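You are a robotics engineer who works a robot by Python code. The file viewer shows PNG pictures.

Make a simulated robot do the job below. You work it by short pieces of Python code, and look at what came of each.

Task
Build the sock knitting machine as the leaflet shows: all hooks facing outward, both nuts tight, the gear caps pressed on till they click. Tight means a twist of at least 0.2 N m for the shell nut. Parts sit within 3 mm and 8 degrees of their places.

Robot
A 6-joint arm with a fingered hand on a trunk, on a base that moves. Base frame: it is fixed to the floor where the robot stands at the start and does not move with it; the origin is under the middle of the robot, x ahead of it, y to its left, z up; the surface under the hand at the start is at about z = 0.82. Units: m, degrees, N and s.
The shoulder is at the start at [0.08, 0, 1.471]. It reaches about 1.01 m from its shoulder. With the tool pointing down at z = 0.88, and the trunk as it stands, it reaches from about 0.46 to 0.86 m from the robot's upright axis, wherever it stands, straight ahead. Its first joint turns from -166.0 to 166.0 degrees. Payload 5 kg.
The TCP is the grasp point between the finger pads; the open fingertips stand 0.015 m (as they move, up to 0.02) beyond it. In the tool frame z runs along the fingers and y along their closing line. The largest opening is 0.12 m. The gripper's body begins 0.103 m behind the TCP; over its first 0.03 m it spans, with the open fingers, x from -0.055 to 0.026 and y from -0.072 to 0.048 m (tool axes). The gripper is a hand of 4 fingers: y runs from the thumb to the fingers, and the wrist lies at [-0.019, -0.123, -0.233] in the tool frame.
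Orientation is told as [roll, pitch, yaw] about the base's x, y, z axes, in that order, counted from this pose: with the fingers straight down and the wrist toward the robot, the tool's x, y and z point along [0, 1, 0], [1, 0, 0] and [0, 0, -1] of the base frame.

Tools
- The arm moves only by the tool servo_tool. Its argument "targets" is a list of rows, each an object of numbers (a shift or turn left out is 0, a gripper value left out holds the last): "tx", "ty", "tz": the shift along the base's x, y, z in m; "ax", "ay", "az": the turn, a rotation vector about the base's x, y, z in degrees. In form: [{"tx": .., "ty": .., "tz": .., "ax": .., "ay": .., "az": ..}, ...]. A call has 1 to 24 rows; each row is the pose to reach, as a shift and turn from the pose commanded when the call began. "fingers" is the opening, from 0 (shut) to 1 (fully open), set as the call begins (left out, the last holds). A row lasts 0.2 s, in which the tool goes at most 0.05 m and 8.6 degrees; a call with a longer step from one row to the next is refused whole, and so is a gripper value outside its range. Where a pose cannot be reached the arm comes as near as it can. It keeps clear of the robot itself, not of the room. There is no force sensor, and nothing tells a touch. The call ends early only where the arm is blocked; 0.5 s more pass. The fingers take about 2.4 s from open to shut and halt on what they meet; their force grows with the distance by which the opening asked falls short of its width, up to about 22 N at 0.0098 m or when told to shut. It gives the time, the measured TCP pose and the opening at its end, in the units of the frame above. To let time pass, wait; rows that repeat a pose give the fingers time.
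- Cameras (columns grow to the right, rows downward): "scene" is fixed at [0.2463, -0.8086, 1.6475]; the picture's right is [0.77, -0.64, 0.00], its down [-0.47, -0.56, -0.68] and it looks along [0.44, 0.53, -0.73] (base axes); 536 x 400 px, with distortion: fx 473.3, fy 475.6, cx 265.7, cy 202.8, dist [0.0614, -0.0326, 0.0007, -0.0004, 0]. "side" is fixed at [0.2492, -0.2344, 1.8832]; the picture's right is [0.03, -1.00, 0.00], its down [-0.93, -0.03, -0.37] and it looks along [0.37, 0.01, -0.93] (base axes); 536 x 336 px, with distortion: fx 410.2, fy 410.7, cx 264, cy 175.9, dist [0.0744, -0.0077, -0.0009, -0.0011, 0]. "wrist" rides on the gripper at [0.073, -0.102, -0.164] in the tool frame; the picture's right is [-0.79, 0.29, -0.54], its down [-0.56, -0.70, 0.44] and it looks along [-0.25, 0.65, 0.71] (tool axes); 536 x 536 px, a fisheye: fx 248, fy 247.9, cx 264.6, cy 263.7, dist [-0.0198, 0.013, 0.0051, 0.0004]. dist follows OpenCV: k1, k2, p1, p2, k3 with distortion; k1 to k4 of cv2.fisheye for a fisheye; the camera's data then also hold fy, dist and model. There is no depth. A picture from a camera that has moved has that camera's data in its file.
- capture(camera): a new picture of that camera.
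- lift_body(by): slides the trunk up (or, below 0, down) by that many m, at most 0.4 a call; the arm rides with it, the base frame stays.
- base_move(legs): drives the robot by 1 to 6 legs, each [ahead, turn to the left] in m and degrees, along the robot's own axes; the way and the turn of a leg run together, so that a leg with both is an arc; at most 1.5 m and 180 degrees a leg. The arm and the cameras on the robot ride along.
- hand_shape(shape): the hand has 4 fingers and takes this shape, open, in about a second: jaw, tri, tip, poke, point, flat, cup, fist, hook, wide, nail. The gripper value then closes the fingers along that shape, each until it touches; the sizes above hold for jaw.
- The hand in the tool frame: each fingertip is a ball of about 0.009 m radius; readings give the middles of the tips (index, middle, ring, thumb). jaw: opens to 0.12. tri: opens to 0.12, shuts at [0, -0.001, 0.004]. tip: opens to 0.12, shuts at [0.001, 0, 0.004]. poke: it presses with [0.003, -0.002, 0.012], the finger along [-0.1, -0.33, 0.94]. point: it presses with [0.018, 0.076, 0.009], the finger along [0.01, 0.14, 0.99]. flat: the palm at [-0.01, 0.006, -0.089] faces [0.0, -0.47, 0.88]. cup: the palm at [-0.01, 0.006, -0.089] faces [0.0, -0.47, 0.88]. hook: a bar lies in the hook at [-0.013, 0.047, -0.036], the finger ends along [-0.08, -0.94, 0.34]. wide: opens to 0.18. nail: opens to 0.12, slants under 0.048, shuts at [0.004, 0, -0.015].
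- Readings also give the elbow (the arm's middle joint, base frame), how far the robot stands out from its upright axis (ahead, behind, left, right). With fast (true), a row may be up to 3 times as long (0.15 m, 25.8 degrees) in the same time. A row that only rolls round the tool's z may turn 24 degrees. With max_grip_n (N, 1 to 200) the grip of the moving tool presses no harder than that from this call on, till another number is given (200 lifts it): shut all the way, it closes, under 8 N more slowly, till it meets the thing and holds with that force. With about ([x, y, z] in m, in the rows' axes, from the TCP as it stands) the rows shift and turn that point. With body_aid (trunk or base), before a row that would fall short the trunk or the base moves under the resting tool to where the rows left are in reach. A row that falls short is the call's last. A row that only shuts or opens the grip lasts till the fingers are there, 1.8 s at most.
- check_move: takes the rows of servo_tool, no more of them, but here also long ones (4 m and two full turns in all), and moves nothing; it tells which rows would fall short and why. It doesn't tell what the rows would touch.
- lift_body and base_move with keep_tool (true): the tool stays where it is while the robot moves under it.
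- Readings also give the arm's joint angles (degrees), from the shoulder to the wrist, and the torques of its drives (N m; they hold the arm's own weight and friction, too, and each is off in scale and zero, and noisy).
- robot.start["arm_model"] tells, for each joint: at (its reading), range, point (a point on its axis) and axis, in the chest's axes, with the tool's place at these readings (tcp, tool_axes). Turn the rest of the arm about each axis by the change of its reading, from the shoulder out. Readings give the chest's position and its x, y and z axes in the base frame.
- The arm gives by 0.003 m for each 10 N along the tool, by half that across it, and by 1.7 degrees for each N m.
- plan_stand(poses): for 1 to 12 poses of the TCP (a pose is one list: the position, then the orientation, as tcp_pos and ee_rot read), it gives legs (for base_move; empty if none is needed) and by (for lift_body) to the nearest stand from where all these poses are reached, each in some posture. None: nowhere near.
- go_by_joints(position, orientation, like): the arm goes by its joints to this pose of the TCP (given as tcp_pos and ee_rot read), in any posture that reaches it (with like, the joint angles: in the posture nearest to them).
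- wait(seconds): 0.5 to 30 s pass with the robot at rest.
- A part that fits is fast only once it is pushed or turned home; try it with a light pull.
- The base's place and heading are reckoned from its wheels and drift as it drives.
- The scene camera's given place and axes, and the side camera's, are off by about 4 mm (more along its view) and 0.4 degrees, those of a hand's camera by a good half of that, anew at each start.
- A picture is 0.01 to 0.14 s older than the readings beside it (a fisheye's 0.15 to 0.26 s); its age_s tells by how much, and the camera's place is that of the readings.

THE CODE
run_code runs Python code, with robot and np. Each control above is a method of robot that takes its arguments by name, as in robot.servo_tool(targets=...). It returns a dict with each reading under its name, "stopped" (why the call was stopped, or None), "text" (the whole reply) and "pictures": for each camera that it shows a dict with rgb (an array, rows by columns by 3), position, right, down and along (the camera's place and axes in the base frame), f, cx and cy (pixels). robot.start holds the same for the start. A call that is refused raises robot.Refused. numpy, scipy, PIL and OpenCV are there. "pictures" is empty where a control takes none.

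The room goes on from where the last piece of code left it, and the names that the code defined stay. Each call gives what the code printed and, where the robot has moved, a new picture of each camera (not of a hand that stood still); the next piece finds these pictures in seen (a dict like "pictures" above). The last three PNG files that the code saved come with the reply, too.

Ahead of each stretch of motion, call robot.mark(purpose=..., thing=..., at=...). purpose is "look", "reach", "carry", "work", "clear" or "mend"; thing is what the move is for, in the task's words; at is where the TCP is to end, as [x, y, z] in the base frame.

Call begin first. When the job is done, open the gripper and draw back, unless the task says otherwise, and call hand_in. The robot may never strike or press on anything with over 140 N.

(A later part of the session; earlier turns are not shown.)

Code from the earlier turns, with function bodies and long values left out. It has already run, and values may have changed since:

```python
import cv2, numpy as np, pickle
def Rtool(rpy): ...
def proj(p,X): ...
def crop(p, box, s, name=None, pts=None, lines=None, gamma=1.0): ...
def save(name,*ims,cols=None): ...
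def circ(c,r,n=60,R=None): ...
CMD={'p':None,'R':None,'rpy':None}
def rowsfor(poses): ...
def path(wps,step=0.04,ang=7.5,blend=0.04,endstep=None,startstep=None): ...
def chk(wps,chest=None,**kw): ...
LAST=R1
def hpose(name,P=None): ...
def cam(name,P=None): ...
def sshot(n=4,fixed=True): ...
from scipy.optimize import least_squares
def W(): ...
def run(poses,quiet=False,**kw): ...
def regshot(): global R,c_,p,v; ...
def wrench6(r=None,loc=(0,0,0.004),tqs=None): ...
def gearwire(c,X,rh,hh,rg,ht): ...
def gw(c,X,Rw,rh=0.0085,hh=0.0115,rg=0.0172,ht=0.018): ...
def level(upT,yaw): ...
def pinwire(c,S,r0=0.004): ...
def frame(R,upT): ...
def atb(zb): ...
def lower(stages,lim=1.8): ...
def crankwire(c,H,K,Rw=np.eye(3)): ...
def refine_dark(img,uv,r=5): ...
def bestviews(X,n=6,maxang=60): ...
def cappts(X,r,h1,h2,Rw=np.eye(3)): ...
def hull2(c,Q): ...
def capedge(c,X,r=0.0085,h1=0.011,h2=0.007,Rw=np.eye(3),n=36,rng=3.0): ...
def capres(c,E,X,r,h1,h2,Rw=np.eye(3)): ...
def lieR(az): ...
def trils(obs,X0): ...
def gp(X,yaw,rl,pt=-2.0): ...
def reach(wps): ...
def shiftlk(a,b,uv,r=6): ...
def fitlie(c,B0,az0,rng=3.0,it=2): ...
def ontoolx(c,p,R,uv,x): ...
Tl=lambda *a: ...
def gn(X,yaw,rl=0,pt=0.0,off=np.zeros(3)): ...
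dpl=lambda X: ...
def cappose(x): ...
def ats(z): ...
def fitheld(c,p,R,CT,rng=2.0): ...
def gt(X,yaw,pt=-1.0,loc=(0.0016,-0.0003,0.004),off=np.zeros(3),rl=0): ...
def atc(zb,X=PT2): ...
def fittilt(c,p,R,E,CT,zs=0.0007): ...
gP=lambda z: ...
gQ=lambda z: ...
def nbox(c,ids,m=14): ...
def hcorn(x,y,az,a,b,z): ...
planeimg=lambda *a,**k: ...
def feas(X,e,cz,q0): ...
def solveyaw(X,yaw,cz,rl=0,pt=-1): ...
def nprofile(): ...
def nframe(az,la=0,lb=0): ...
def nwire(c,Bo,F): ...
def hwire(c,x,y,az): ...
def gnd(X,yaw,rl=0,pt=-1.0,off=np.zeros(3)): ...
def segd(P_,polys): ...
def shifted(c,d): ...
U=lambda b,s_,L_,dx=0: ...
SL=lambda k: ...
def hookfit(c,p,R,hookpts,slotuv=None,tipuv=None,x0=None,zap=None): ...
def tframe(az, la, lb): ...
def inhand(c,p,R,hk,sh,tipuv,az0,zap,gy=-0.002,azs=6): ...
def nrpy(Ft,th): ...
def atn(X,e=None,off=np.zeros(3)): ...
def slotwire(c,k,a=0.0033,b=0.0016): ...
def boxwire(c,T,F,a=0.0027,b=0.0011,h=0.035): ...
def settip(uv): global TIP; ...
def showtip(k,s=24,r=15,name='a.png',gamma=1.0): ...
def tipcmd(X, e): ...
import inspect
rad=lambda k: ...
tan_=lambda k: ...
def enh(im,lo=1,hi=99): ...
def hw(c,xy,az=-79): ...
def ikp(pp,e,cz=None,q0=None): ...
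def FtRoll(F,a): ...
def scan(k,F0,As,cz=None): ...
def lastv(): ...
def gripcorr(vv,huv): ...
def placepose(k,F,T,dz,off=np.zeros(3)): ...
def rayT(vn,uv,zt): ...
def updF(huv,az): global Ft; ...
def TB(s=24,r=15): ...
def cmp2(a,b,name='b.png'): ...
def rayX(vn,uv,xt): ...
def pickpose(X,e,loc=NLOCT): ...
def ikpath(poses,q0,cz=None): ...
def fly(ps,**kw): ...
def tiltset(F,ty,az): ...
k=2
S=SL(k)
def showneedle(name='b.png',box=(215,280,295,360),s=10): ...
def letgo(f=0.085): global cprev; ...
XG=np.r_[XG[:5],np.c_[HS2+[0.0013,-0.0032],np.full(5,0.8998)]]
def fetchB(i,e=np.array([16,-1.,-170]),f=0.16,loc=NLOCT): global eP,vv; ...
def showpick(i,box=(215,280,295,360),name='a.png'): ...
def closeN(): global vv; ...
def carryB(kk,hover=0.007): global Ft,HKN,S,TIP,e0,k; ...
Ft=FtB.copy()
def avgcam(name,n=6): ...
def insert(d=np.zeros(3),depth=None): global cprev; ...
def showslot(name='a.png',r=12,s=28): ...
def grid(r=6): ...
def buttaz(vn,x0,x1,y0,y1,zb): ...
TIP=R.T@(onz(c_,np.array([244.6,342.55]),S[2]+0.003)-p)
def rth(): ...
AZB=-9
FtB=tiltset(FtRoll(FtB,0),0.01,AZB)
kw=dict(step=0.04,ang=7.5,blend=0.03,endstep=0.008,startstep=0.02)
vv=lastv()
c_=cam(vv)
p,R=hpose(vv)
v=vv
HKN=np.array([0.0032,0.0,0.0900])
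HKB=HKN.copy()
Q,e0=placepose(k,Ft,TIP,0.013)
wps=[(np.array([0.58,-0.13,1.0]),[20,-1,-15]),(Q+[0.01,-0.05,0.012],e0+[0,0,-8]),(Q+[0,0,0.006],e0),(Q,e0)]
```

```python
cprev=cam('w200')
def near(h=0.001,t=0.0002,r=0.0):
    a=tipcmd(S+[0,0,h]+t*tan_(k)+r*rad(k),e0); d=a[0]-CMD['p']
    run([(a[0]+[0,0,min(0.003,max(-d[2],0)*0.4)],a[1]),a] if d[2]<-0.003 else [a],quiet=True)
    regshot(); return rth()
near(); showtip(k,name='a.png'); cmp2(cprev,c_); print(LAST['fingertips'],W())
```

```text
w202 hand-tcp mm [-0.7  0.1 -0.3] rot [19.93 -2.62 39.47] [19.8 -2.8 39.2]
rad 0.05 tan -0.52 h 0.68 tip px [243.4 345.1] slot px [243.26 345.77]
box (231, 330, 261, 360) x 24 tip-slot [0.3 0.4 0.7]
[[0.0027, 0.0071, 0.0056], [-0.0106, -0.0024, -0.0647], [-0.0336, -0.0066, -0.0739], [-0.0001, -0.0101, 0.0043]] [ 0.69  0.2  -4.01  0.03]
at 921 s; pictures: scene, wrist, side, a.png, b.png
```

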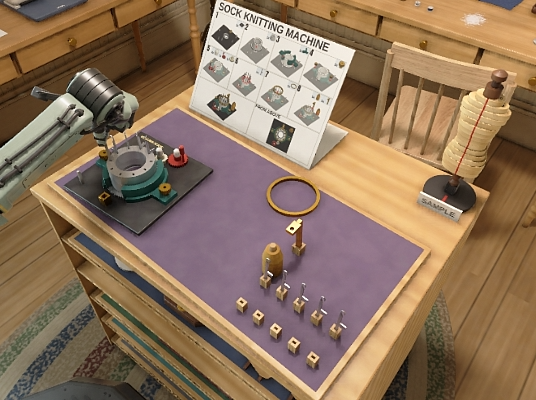

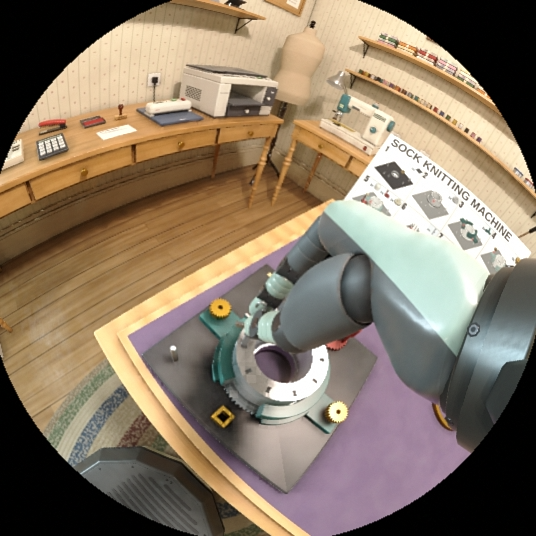

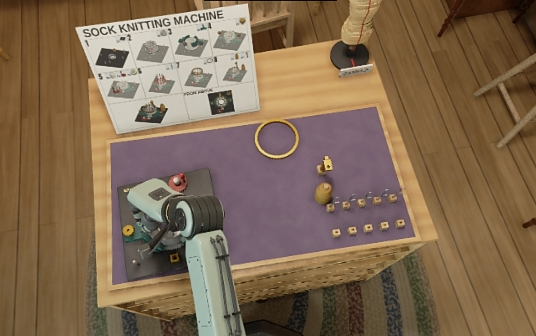

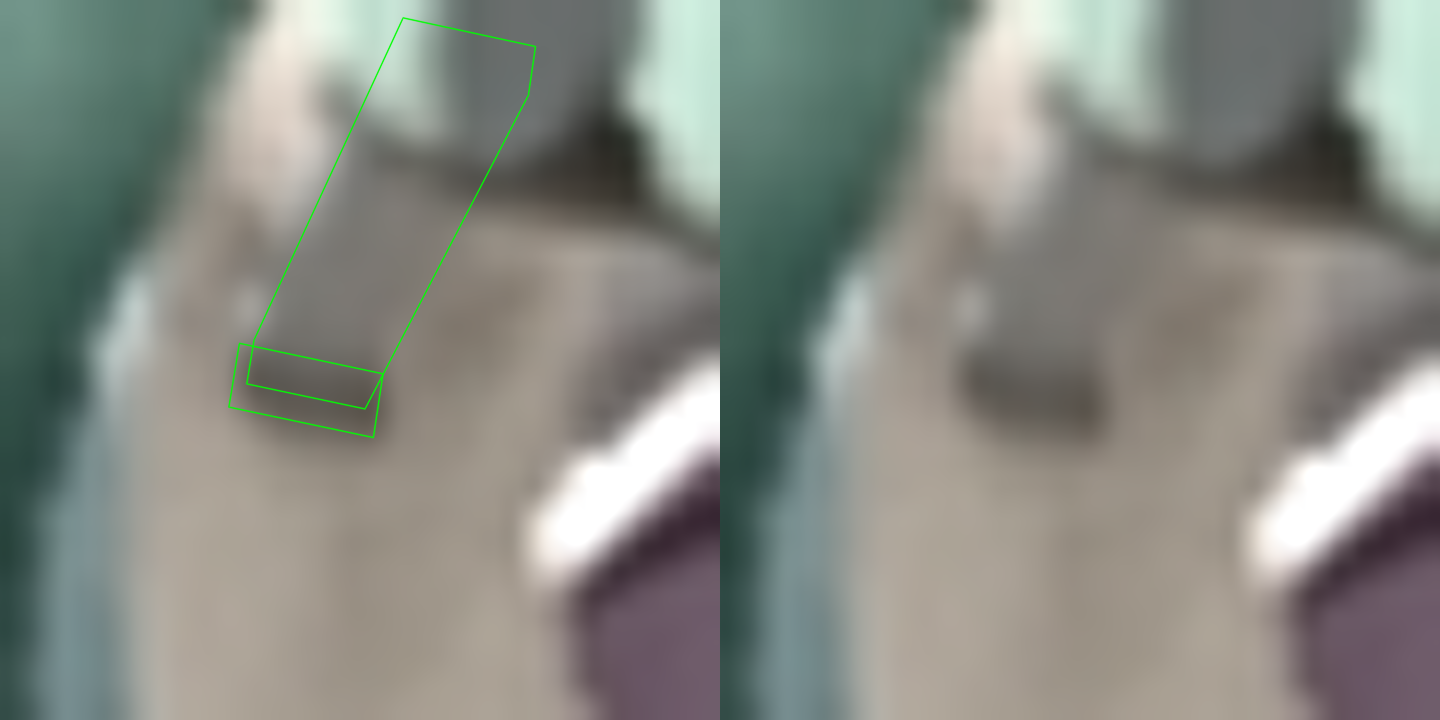

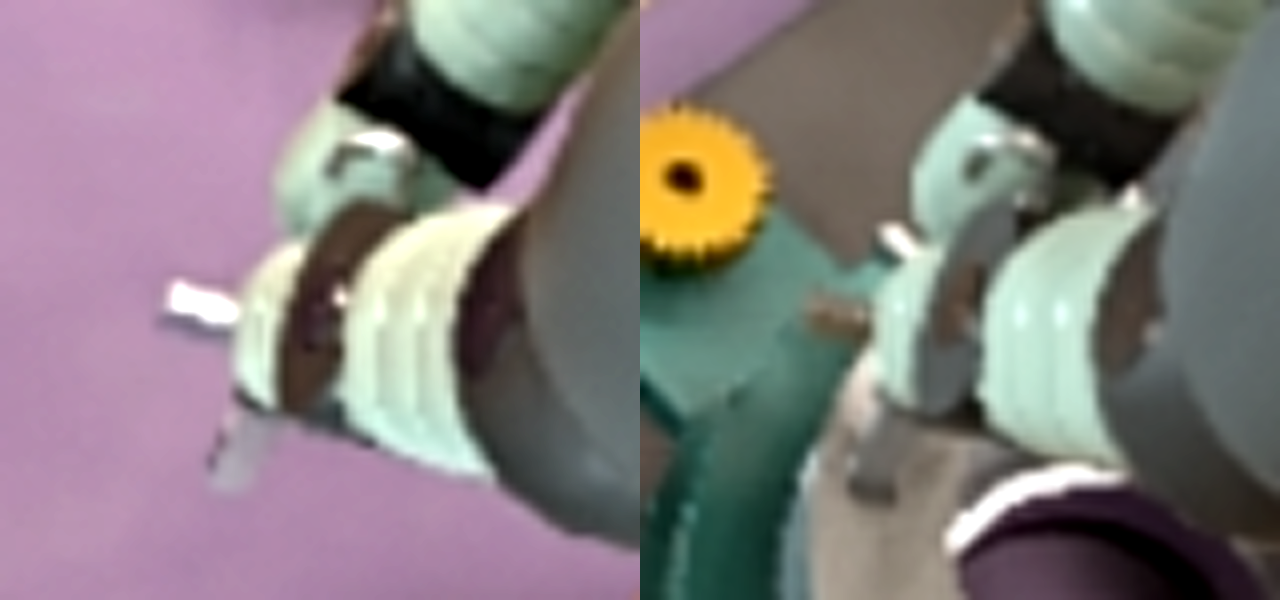

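```python
def enter(t=0.0002,r=0.0,D=0.004):
    global cprev
    cprev=c_; tp=np.array(LAST['fingertips']); w0=W()
    d=p+R@TIP-S; P=CMD['p']+(t-d@tan_(k))*tan_(k)+(r-d@rad(k))*rad(k); h=max(d[2],0)
    run([(P,e0),(P,e0),(P-[0,0,h+0.0008],e0),(P-[0,0,h+D],e0)],quiet=True)
    regshot(); rth(); cmp2(cprev,c_); print('tips moved',((np.array(LAST['fingertips'])-tp)[[0,3]]*1000).round(1).tolist(),'dW',W()-w0)
enter()
```

```text
w203 hand-tcp mm [ 0.5 -1.3  0.6] rot [19.83 -2.61 39.37] [19.8 -2.8 39.2]
rad -0.59 tan 0.15 h -3.20 tip px [243.4 345.1] slot px [243.42 343.78]
tips moved [[0.0, 0.0, 0.0], [0.5, 1.3, -0.6]] dW [ 0.05  0.01 -0.19  0.01]
at 923 s; pictures: scene, wrist, side, b.png
```

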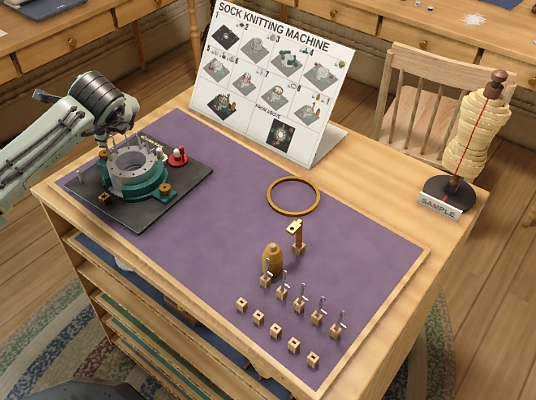

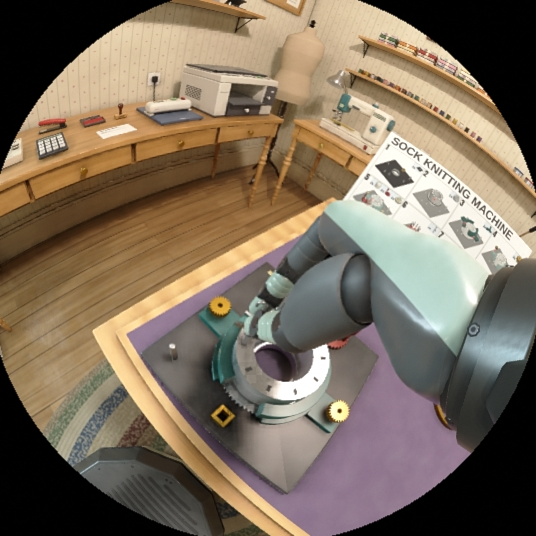

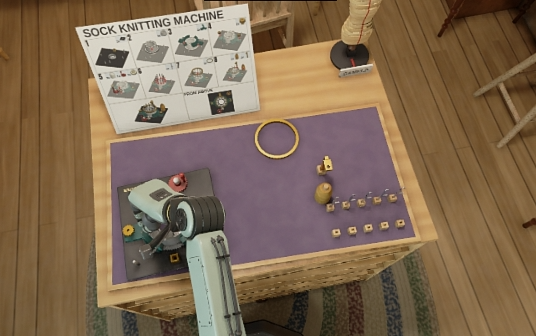

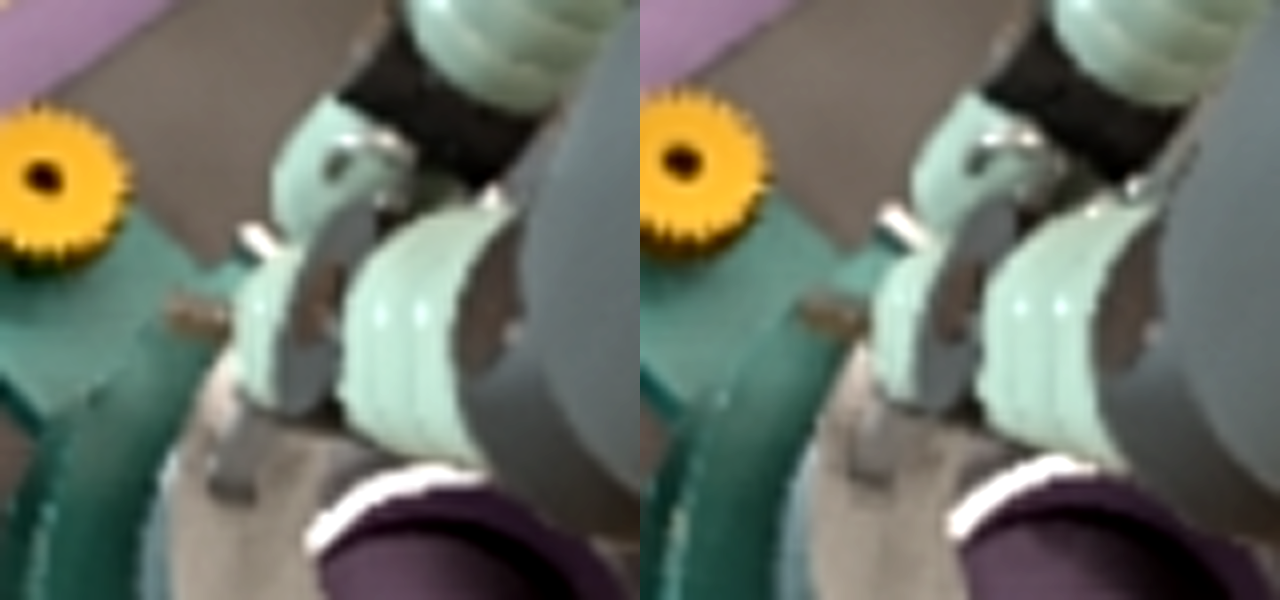

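```python
def finish(f=0.08,D=0.004):
    w0=W(); d=p+R@TIP-S
    P=CMD['p']-np.r_[d[:2],0]*0.7
    run([(P-[0,0,D],e0)],quiet=True); regshot(); rth(); dw=W()-w0; print('dW',dw)
    if abs(dw[2])<2.0: letgo(f)
    else: print('LOAD - not released'); cmp2(cprev,c_)
finish()
```

```text
w204 hand-tcp mm [1.2 1.9 0.1] rot [19.87 -2.56 39.37] [19.9 -2.7 39.3]
rad -0.87 tan -0.29 h -7.34 tip px [243.4 345.1] slot px [243.8  342.65]
dW [ 0.03  0.04 -0.03 -0.03]
t 926.0 stop None tcp [0.4881, 0.048, 0.9679] [19.9, -2.7, 39.3] err mm [-0.8  1.3 -1.5] w 0.0063 q [-1.1, -5.0, 0.0, 106.8, 33.0, -72.6, -20.9] tq [0.08, 10.4, -0.16, 11.06, 0.94, 0.84, 0.02] chest z 1.5509
  TEXT: ["joints allow a turn about the tool's z of: [100.0, -90.0]"]
w205 hand-tcp mm [ 0.1 -1.7 -0.3] rot [19.9  -2.6  39.39] [19.9 -2.7 39.3]
at 927 s; pictures: scene, wrist, side, b.png
```

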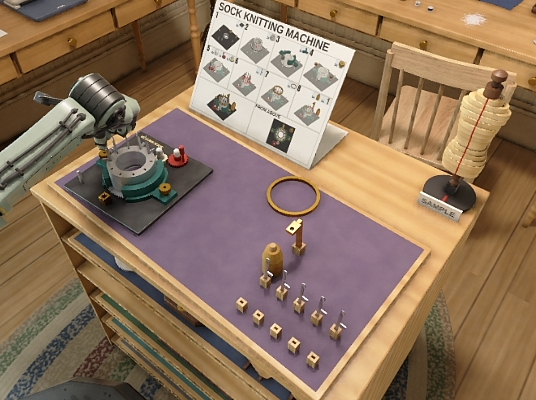

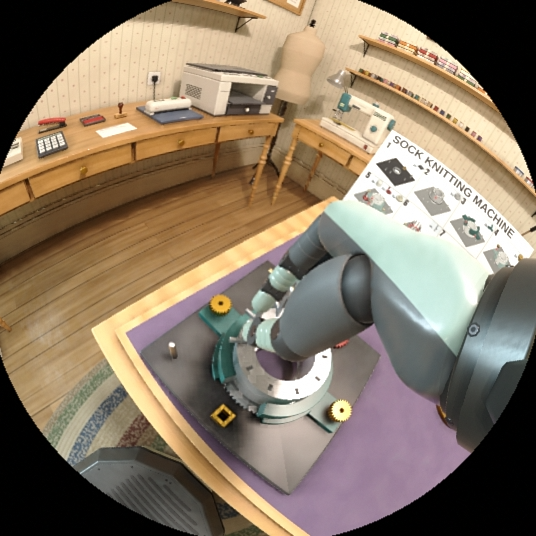

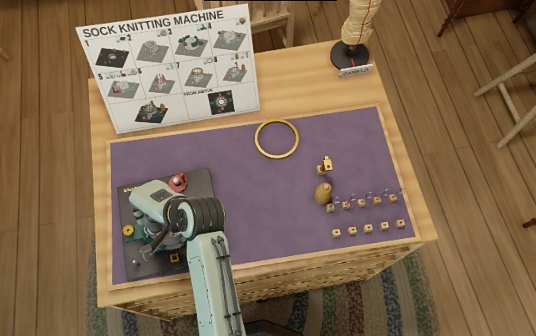

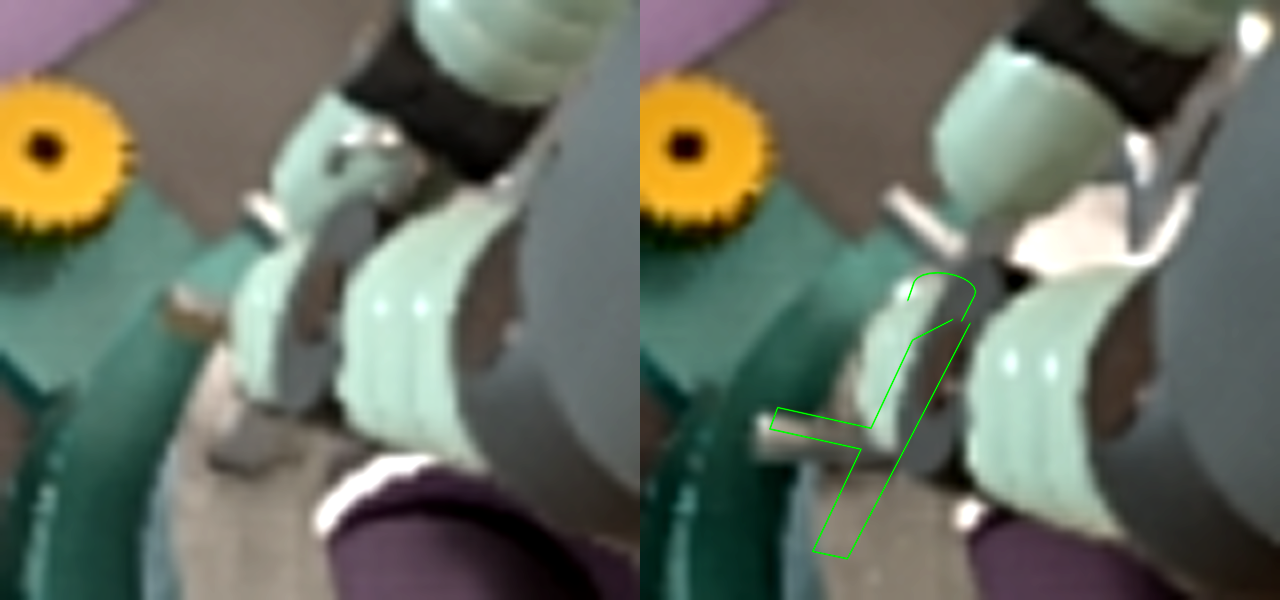

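```python
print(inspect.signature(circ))
save('a.png',crop(cam('w178'),(270,410,380,500),8),crop(cam('w163'),(215,195,305,285),8))
save('b.png',crop(cam('w200'),(215,195,295,295),8),crop(cam('w172'),(190,150,290,260),7))
```

```text
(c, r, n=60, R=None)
at 927 s; pictures: a.png, b.png
```

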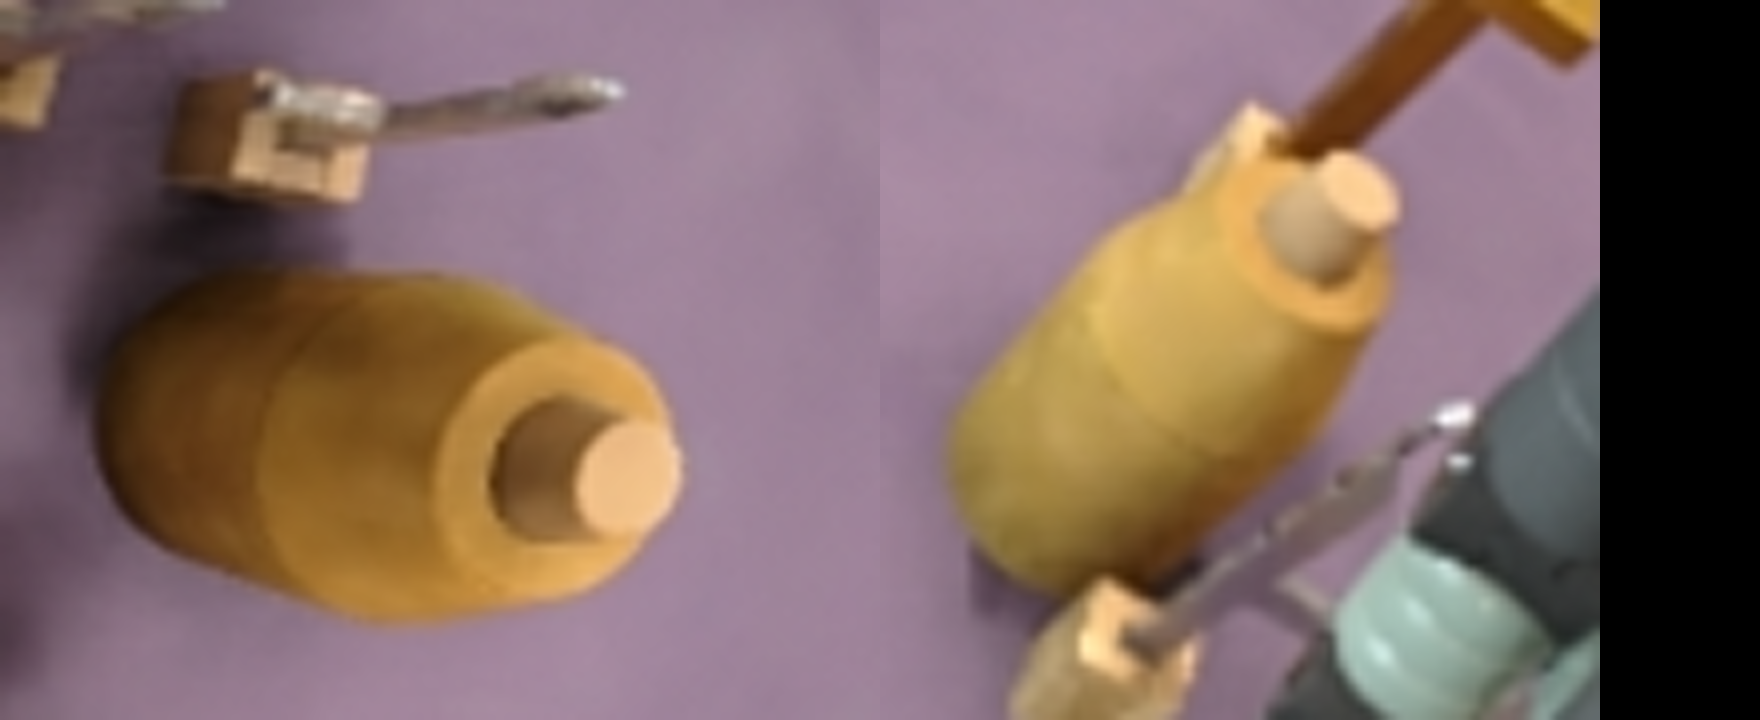

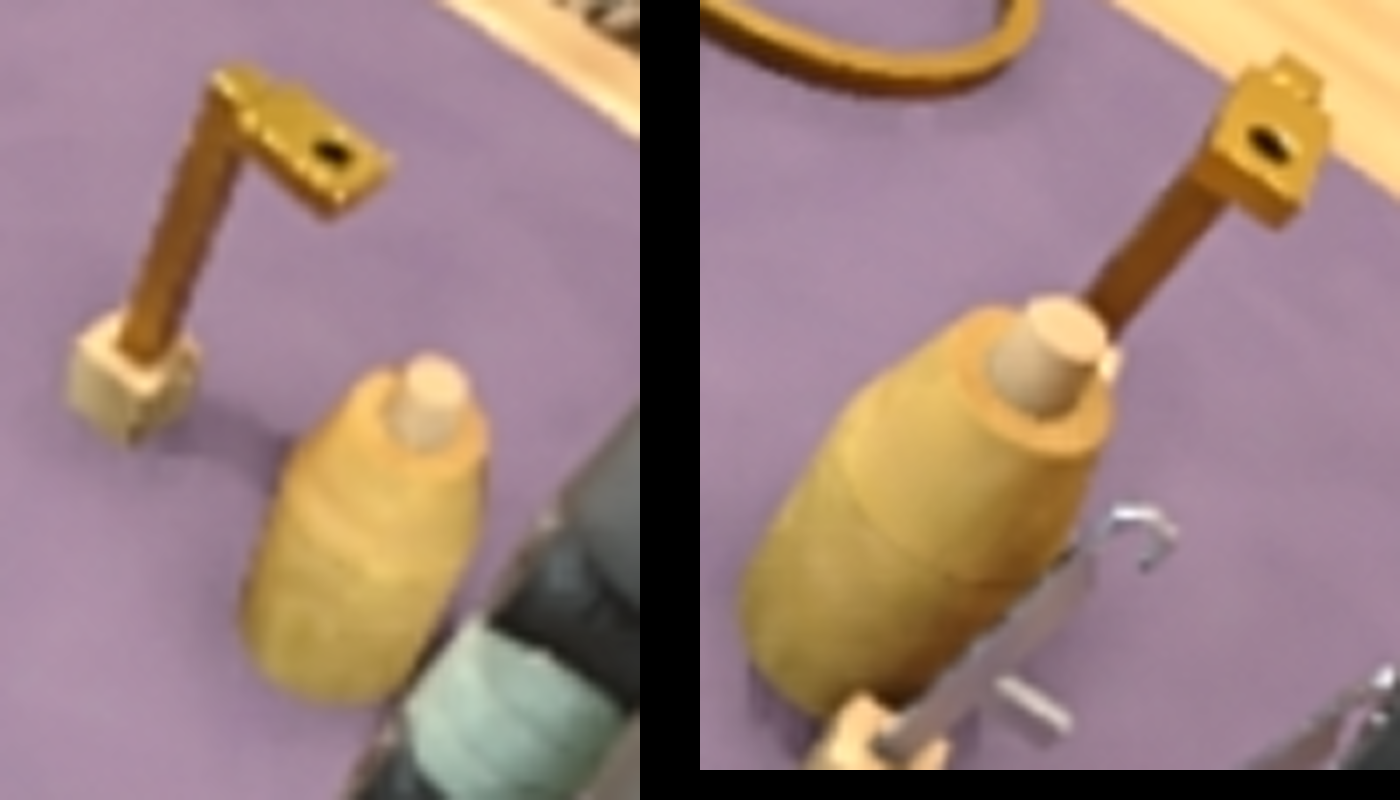

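```python
B178=(270,410,380,500); B163=(215,195,305,285); B200=(215,195,295,295); B172=(190,150,290,260)
obs=[('w178',U(B178,8,[(630,478)])[0]),('w163',U(B163,8,[(1360-880,190)])[0]),('w200',U(B200,8,[(437,380)])[0]),('w172',U(B172,7,[(1068-700,330)])[0])]
def tri(obs,X0):
    f=lambda X: np.concatenate([proj(cam(n),X).ravel()-u for n,u in obs]); r=least_squares(f,X0); print('res',r.fun.round(1)); return r.x
from scipy.optimize import least_squares
BT=tri(obs,np.array([0.615,-0.378,0.913])); print(BT)
def fitc(pts,z0,r0):
    def f(x):
        out=[]
        for n,uv in pts:
            C=proj(cam(n),circ(np.r_[BT[:2],x[0]],x[1],n=360))
            out+= [np.min(np.linalg.norm(C-u,axis=1)) for u in uv]
        return np.array(out)
    r=least_squares(f,[z0,r0],diff_step=1e-3,x_scale=1e-3); return r.x.round(4), r.fun.round(1)
print('core top',fitc([('w178',U(B178,8,[(578,478),(683,470),(632,420),(628,537)])),('w163',U(B163,8,[(442,175),(519,205),(470,152),(490,228)]))],BT[2],0.005))
print('core base',fitc([('w178',U(B178,8,[(492,470),(550,400),(545,542)])),('w163',U(B163,8,[(380,225),(410,268),(450,283)]))],0.902,0.006))
print('yarn top',fitc([('w178',U(B178,8,[(433,465),(560,335),(545,597),(465,375),(462,555)])),('w163',U(B163,8,[(338,210),(380,295),(460,333),(510,290)]))],0.902,0.012))
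print('shoulder',fitc([('w178',U(B178,8,[(258,450),(300,335),(290,560),(420,272),(400,625)])),('w163',U(B163,8,[(210,310),(250,395),(330,455)]))],0.875,0.019))
print('base',fitc([('w178',U(B178,8,[(97,420),(130,335),(140,525)])),('w163',U(B163,8,[(68,460),(95,535),(160,590)])),('w200',U(B200,8,[(245,620),(280,690),(335,705)]))],0.834,0.019))
```

```text
res [-0.2  0.1 -0.2  0.2  0.4  1.1  0.5 -0.9]
[ 0.6137 -0.378   0.9134]
core top (array([0.9139, 0.0061]), array([0. , 0. , 0. , 0.2, 0. , 0.1, 0.2, 0.1]))
core base (array([0.9022, 0.0077]), array([0.3, 0.1, 0.1, 0.3, 0.2, 0.6]))
yarn top (array([0.9006, 0.0139]), array([0.2, 0.6, 0.1, 1.4, 1.3, 0.2, 0.1, 0. , 0.2]))
shoulder (array([0.8774, 0.0209]), array([0.2, 1.2, 1. , 0.6, 0.2, 0.4, 0.3, 0. ]))
base (array([0.8318, 0.0202]), array([0.2, 0.2, 0.1, 0.2, 0.1, 0.1, 0.2, 0.2, 0.7]))
at 927 s; pictures: none, as the robot has not moved
```

```python
CH=np.array(LAST['chest position'])
for i in [6,7]:
  for cz in [1.55,1.53,1.51,1.49]:
    out=[]
    for rl in [8,12,16,20]:
        pp,e=pickpose(XG[i],[rl,-1,-170]); zs=[]; q=[25,40,0,35,-30,-105,145]; el=None
        for dz in np.arange(0.06,-0.011,-0.005):
            q,er=ikp(pp+[0,0,dz],e,cz,q)
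            if er<3e-4: zs.append(dz)
            if abs(dz)<1e-6: el=round(float(q[3]))
        out.append((rl,round(float(min(zs)),3),round(float(max(zs)),3),el) if zs else None)
    print(i,cz,out)
```

```text
6 1.55 [(8, -0.01, 0.045, 28), (12, -0.01, 0.05, 31), (16, -0.01, 0.055, 33), (20, -0.01, 0.06, 34)]
6 1.53 [(8, -0.01, 0.025, 37), (12, -0.01, 0.03, 40), (16, -0.01, 0.035, 41), (20, -0.01, 0.04, 42)]
6 1.51 [(8, -0.01, 0.005, 44), (12, -0.01, 0.01, 46), (16, -0.01, 0.015, 47), (20, -0.01, 0.02, 48)]
6 1.49 [None, (12, -0.01, -0.01, 51), (16, -0.01, -0.005, 52), (20, -0.01, 0.0, 53)]
7 1.55 [(8, 0.02, 0.06, 19), (12, 0.01, 0.06, 15), (16, 0.005, 0.06, 12), (20, 0.0, 0.06, 12)]
7 1.53 [(8, 0.0, 0.055, 19), (12, -0.01, 0.055, 26), (16, -0.01, 0.06, 30), (20, -0.01, 0.06, 32)]
7 1.51 [(8, -0.01, 0.035, 32), (12, -0.01, 0.035, 36), (16, -0.01, 0.04, 38), (20, -0.01, 0.045, 40)]
7 1.49 [(8, -0.01, 0.015, 40), (12, -0.01, 0.015, 43), (16, -0.01, 0.02, 45), (20, -0.01, 0.025, 46)]
at 927 s; pictures: none, as the robot has not moved
```

```python
eP=np.array([8,-1.,-171]); P2,_=pickpose(XG[6],eP)
P=CMD['p'].copy()
wpsF=[(P+[0,0,0.03],CMD['rpy'].copy()),(np.array([0.585,-0.17,1.005]),[12,-1,-50]),(P2+[-0.006,0.02,0.07],[8,-1,-142]),(P2+[0,0,0.036],eP),(P2,eP)]
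kwF=dict(step=0.045,ang=8,blend=0.025,endstep=0.01,startstep=0.015)
chk(wpsF,**kwF); psF=path(wpsF,**kwF)
psF=[q for q in psF if q[0][2]>P2[2]+0.032 or np.linalg.norm(q[0][:2]-P2[:2])>0.02]+[(P2+[0,0,h],eP) for h in (0.024,0.010,0.002)]
print(len(psF)); 
def reachfull(ps):
    ps=ps if len(ps)<=24 else [ps[j] for j in np.unique(np.linspace(0,len(ps)-1,24).round().astype(int))]
    return robot.check_move(targets=rowsfor(ps))['text'][:400]
print(reachfull(psF[:21]))
for pp,e in psF[-9:]: print((pp-P2).round(4),np.round(e,1))
```

```text
rows 30 max ik err 0.0009 qmin [  -1.  -11.    0.   25.  -41. -115.  -19.] qmax [ 29.  44.   0. 120.  32. -67. 159.] max dq 11.8
31
every row is in reach
fingertips at the last pose, as now bent (base frame): [[0.579, -0.357, 0.976], [0.566, -0.33, 1.035], [0.547, -0.318, 1.041], [0.589, -0.33, 0.977]]
[-0.0055  0.0538  0.0743] [   8.5   -1.  -129.5]
[-0.0058  0.0327  0.0716] [   8.2   -1.  -137.3]
[-0.0053  0.0181  0.0663] [   8.    -1.  -145.1]
[-0.0038  0.0125  0.0573] [   8.    -1.  -152.9]
[-0.0021  0.0071  0.0481] [   8.    -1.  -160.6]
[-0.0006  0.0022  0.0392] [   8.    -1.  -167.9]
[0.    0.    0.024] [   8.   -1. -171.]
[0.   0.   0.01] [   8.   -1. -171.]
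[0.    0.    0.002] [   8.   -1. -171.]
at 927 s; pictures: scene, wrist, side
```

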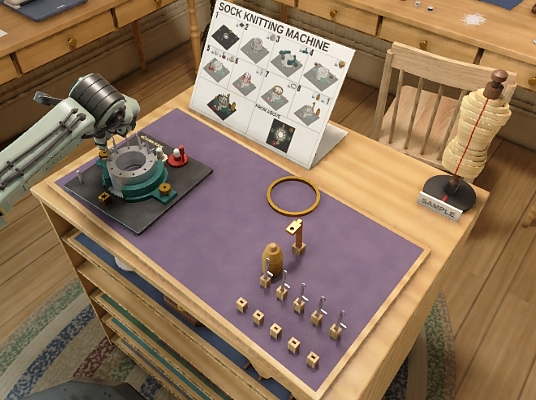

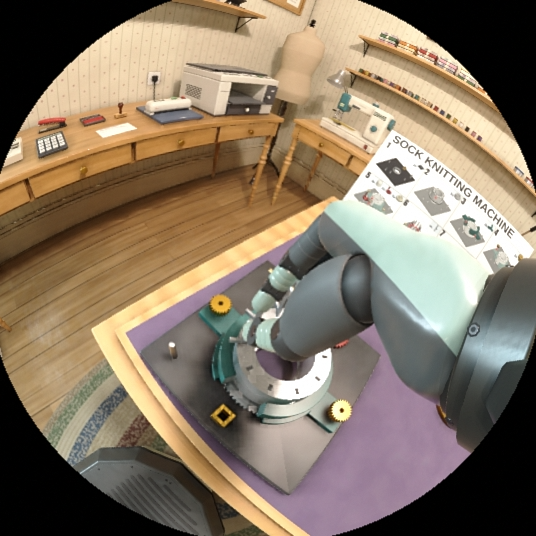

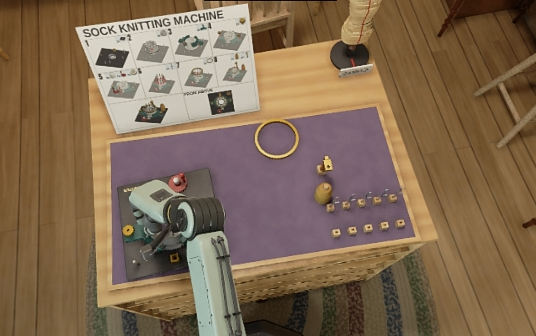

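```python
eP=np.array([9,-1.,-171]); P2,_=pickpose(XG[6],eP)
wpsF=[(P+[0,0,0.03],CMD['rpy'].copy()),(np.array([0.585,-0.17,1.005]),[14,-1,-50]),(P2+[-0.003,0.02,0.065],[12,-1,-142]),(P2+[0,0,0.035],eP),(P2,eP)]
chk(wpsF,**kwF); psF=path(wpsF,**kwF)
psF=[q for q in psF if q[0][2]>P2[2]+0.032 or np.linalg.norm(q[0][:2]-P2[:2])>0.02]+[(P2+[0,0,h],eP) for h in (0.024,0.012,0.005,0.002)]
robot.mark(purpose='reach',thing='needle',at=P2.round(3).tolist())
fly(psF,fingers=0.16)
sshot(); vv=lastv(); showpick(6)
save('b.png',crop(cam(vv),(180,270,400,460),5))
```

```text
rows 30 max ik err 0.0 qmin [  -1.  -11.    0.   26.  -41. -114.  -19.] qmax [ 29.  43.   0. 120.  32. -67. 160.] max dq 11.5
t 934.1 stop None tcp [0.5869, -0.4394, 0.9029] [8.9, -1.0, -170.9] err mm [-0.4 -0.4 -2.7] w 0.0166 q [28.7, 43.1, 0.0, 27.1, -22.6, -102.1, 159.4] tq [0.38, 27.95, -0.3, 7.14, -0.47, -1.05, 0.1] chest z 1.5509
  TEXT: ["joints allow a turn about the tool's z of: [10.0, -300.0]"]
w206 hand-tcp mm [-0.7 -0.4  0.6] rot [   8.98   -0.88 -170.81] [   8.9   -1.  -170.9]
grip pt - XG mm [-0.5 -0.3 -0.4]
at 935 s; pictures: scene, wrist, side, a.png, b.png
```

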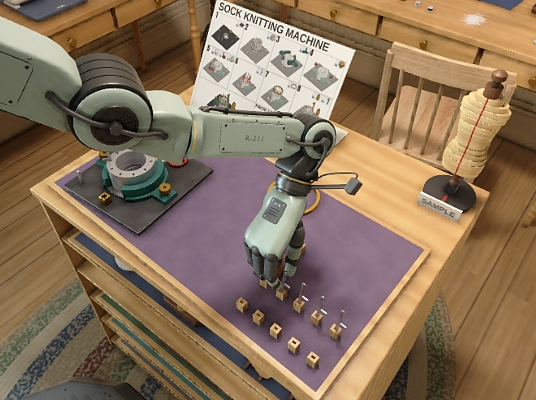

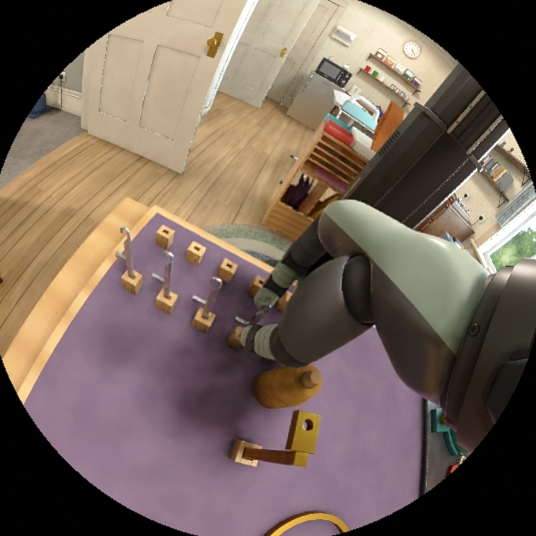

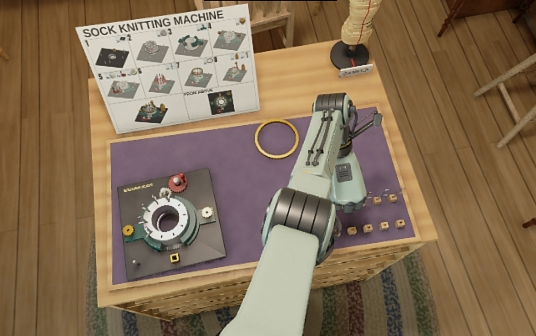

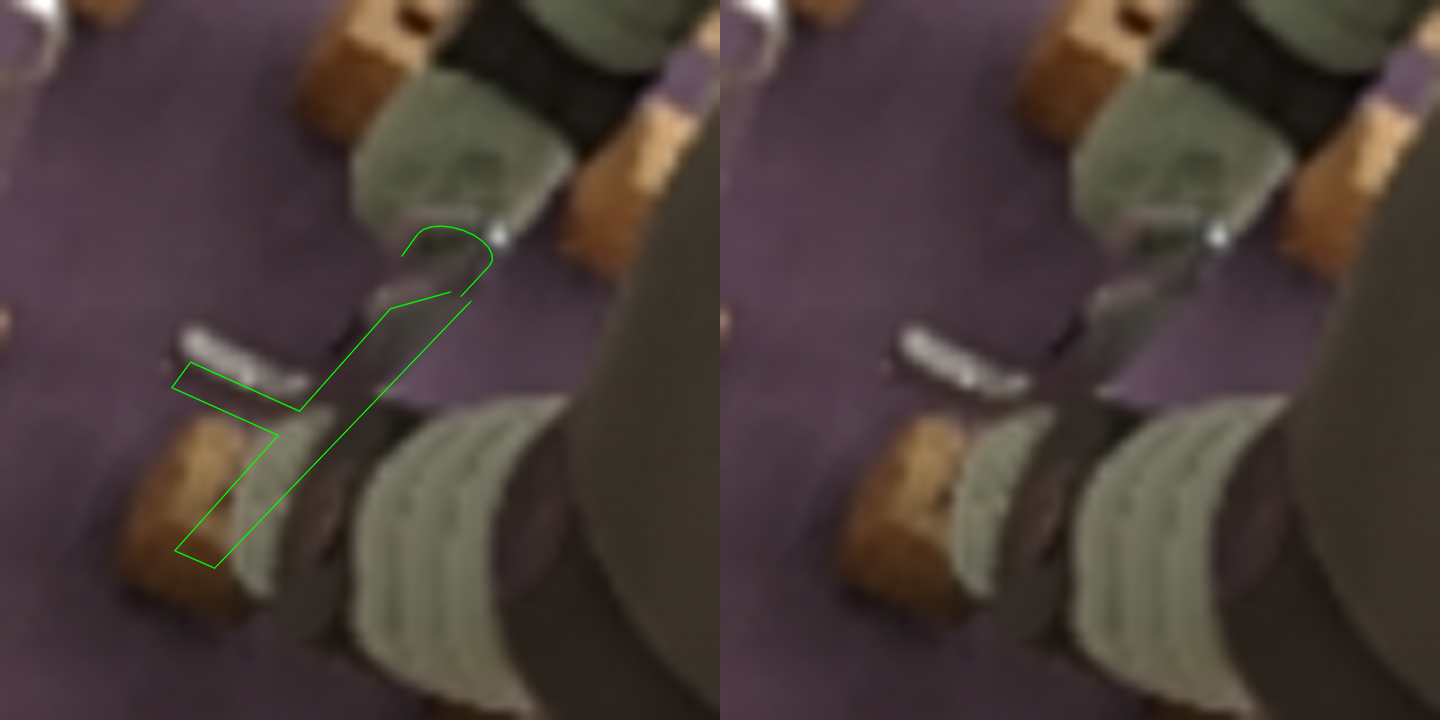

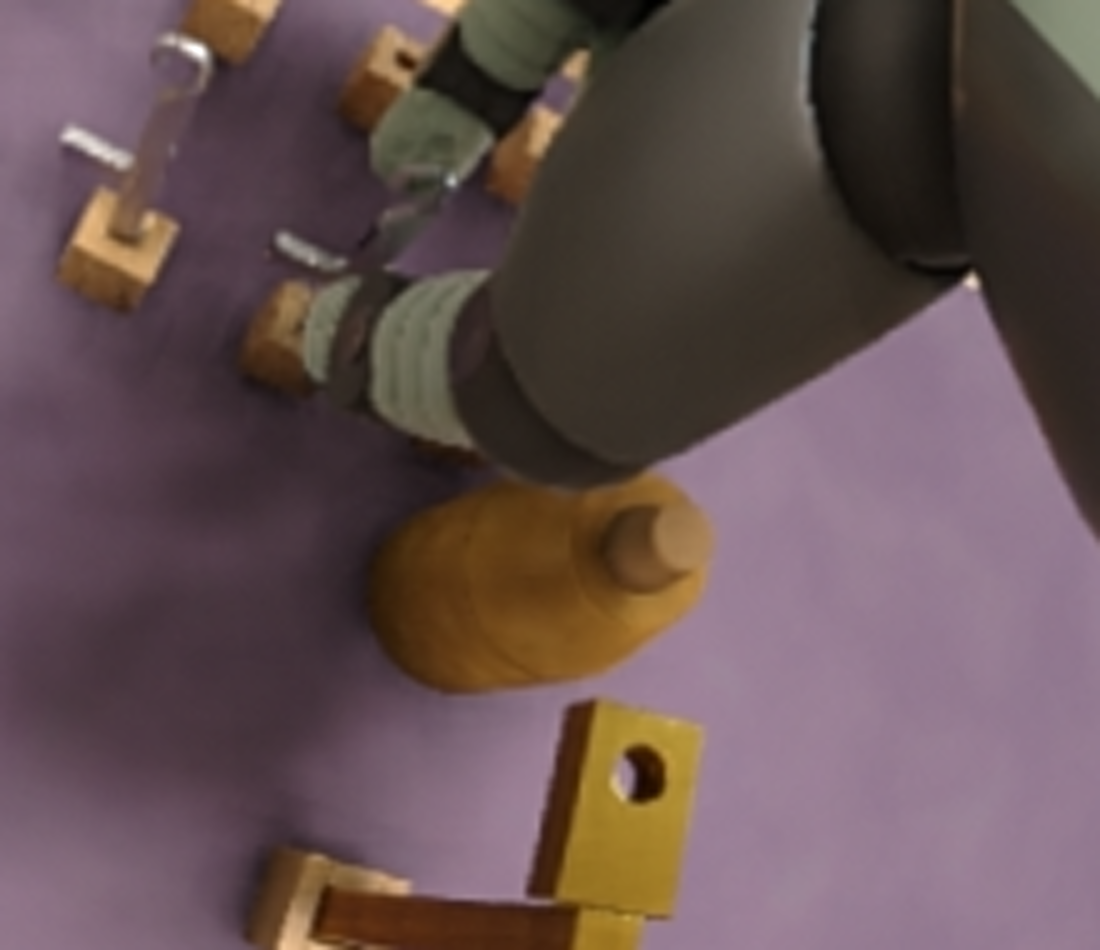

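```python
closeN()
k=5; S=SL(k); HKN=HKB
Ft=FtRoll(tiltset(FtB,0.03,AZB),8.0); TIP=np.array([0.0011,-0.001,0.0046])-0.0668*Ft[:,2]; print(TIP)
Q,e0=placepose(k,Ft,TIP,0.013); print(Q,e0)
P=CMD['p'].copy()
robot.mark(purpose='carry',thing='needle',at=(Q-[0,0,0.021]).round(3).tolist())
lift=[(P+[0,0,h],eP) for h in (0.004,0.011,0.02,0.030)]
c0=CMD['p'].copy(); CMD['p']=lift[-1][0].copy()
wps=[(P+[-0.006,-0.002,0.058],[12,-1,-148]),(np.array([0.565,-0.415,1.008]),[13,-1,-108]),(np.array([0.585,-0.20,1.008]),[13,-1,-35])]
kw=dict(step=0.04,ang=7.5,blend=0.02,startstep=0.02)
chk(wps,**kw); ps=path(wps,**kw); CMD['p']=c0
for pp,e in ps[:12]:
    T_=pp+Rtool(e)@TIP; print(T_.round(3),np.round(e), 'to n5',np.linalg.norm(T_[:2]-XG[5][:2]).round(3))
ps=lift+ps; print(len(ps))
```

```text
w 0.0
[-0.0141 -0.003   0.0696]
[0.4786 0.0235 0.9887] [13.1966 -1.7184 75.6167]
rows 20 max ik err 0.0 qmin [  11.   -6.    0.   48.  -41. -113.   40.] qmax [ 28.  36.   0. 117. -13. -74. 150.] max dq 8.4
[ 0.587 -0.437  0.87 ] [  10.   -1. -166.] to n5 0.038
[ 0.586 -0.438  0.879] [  11.   -1. -159.] to n5 0.039
[ 0.584 -0.44   0.887] [  11.   -1. -152.] to n5 0.04
[ 0.582 -0.439  0.896] [  12.   -1. -145.] to n5 0.039
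[ 0.579 -0.434  0.904] [  12.   -1. -137.] to n5 0.034
[ 0.576 -0.429  0.912] [  12.   -1. -130.] to n5 0.03
[ 0.573 -0.424  0.921] [  13.   -1. -123.] to n5 0.026
[ 0.57  -0.419  0.929] [  13.   -1. -115.] to n5 0.023
[ 0.568 -0.412  0.936] [  13.   -1. -108.] to n5 0.019
[ 0.569 -0.392  0.937] [  13.   -1. -101.] to n5 0.015
[ 0.571 -0.37   0.937] [ 13.  -1. -93.] to n5 0.032
[ 0.573 -0.348  0.937] [ 13.  -1. -86.] to n5 0.052
24
at 936 s; pictures: scene, wrist, side
```

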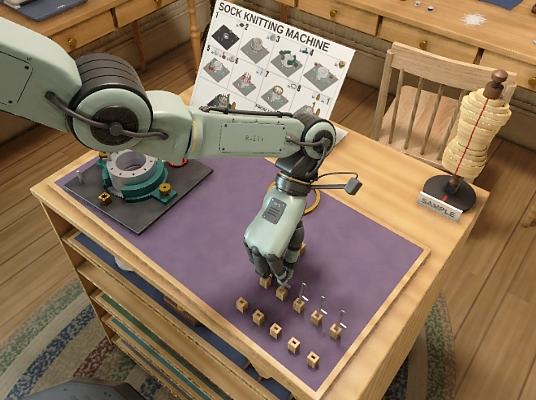

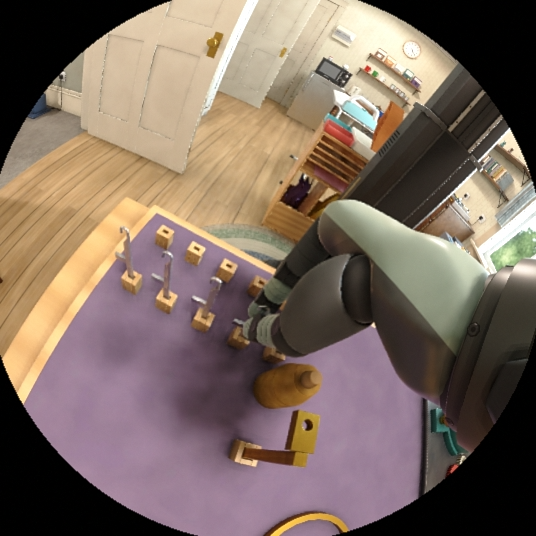

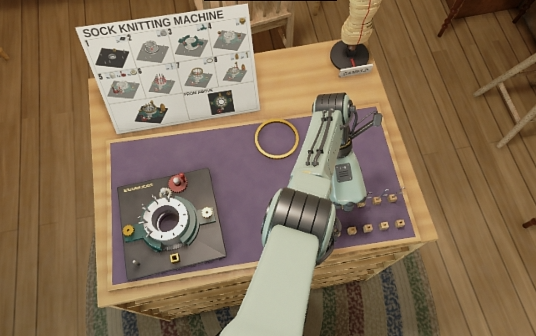

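```python
def midshot():
    global v,c_,p,R
    sshot(); v=lastv(); c_=cam(v); p,R=hpose(v); showtip(k,name='a.png'); showneedle(); print(LAST['fingertips'])
run(ps); midshot()
```

```text
t 941.4 stop None tcp [0.5837, -0.2009, 1.0067] [12.6, -1.1, -35.0] err mm [-1.3 -0.9 -1.3] w 0.0 q [10.8, -6.3, 0.0, 117.1, -14.0, -73.3, 40.5] tq [-0.28, 11.2, -0.08, 10.93, -0.19, 1.27, 0.04] chest z 1.5509
  TEXT: ["joints allow a turn about the tool's z of: [60.0, -140.0]"]
w207 hand-tcp mm [ 0.3  0.1 -0.7] rot [ 12.67  -1.09 -34.98] [ 12.8  -1.2 -35.1]
box (225, 327, 255, 357) x 24 tip-slot [ 108.3 -221.7   31.2]
[[0.0029, 0.0046, 0.005], [-0.0108, -0.0036, -0.0649], [-0.0333, -0.0065, -0.0739], [0.0002, -0.0124, 0.0041]]
at 942 s; pictures: scene, wrist, side, a.png, b.png
```

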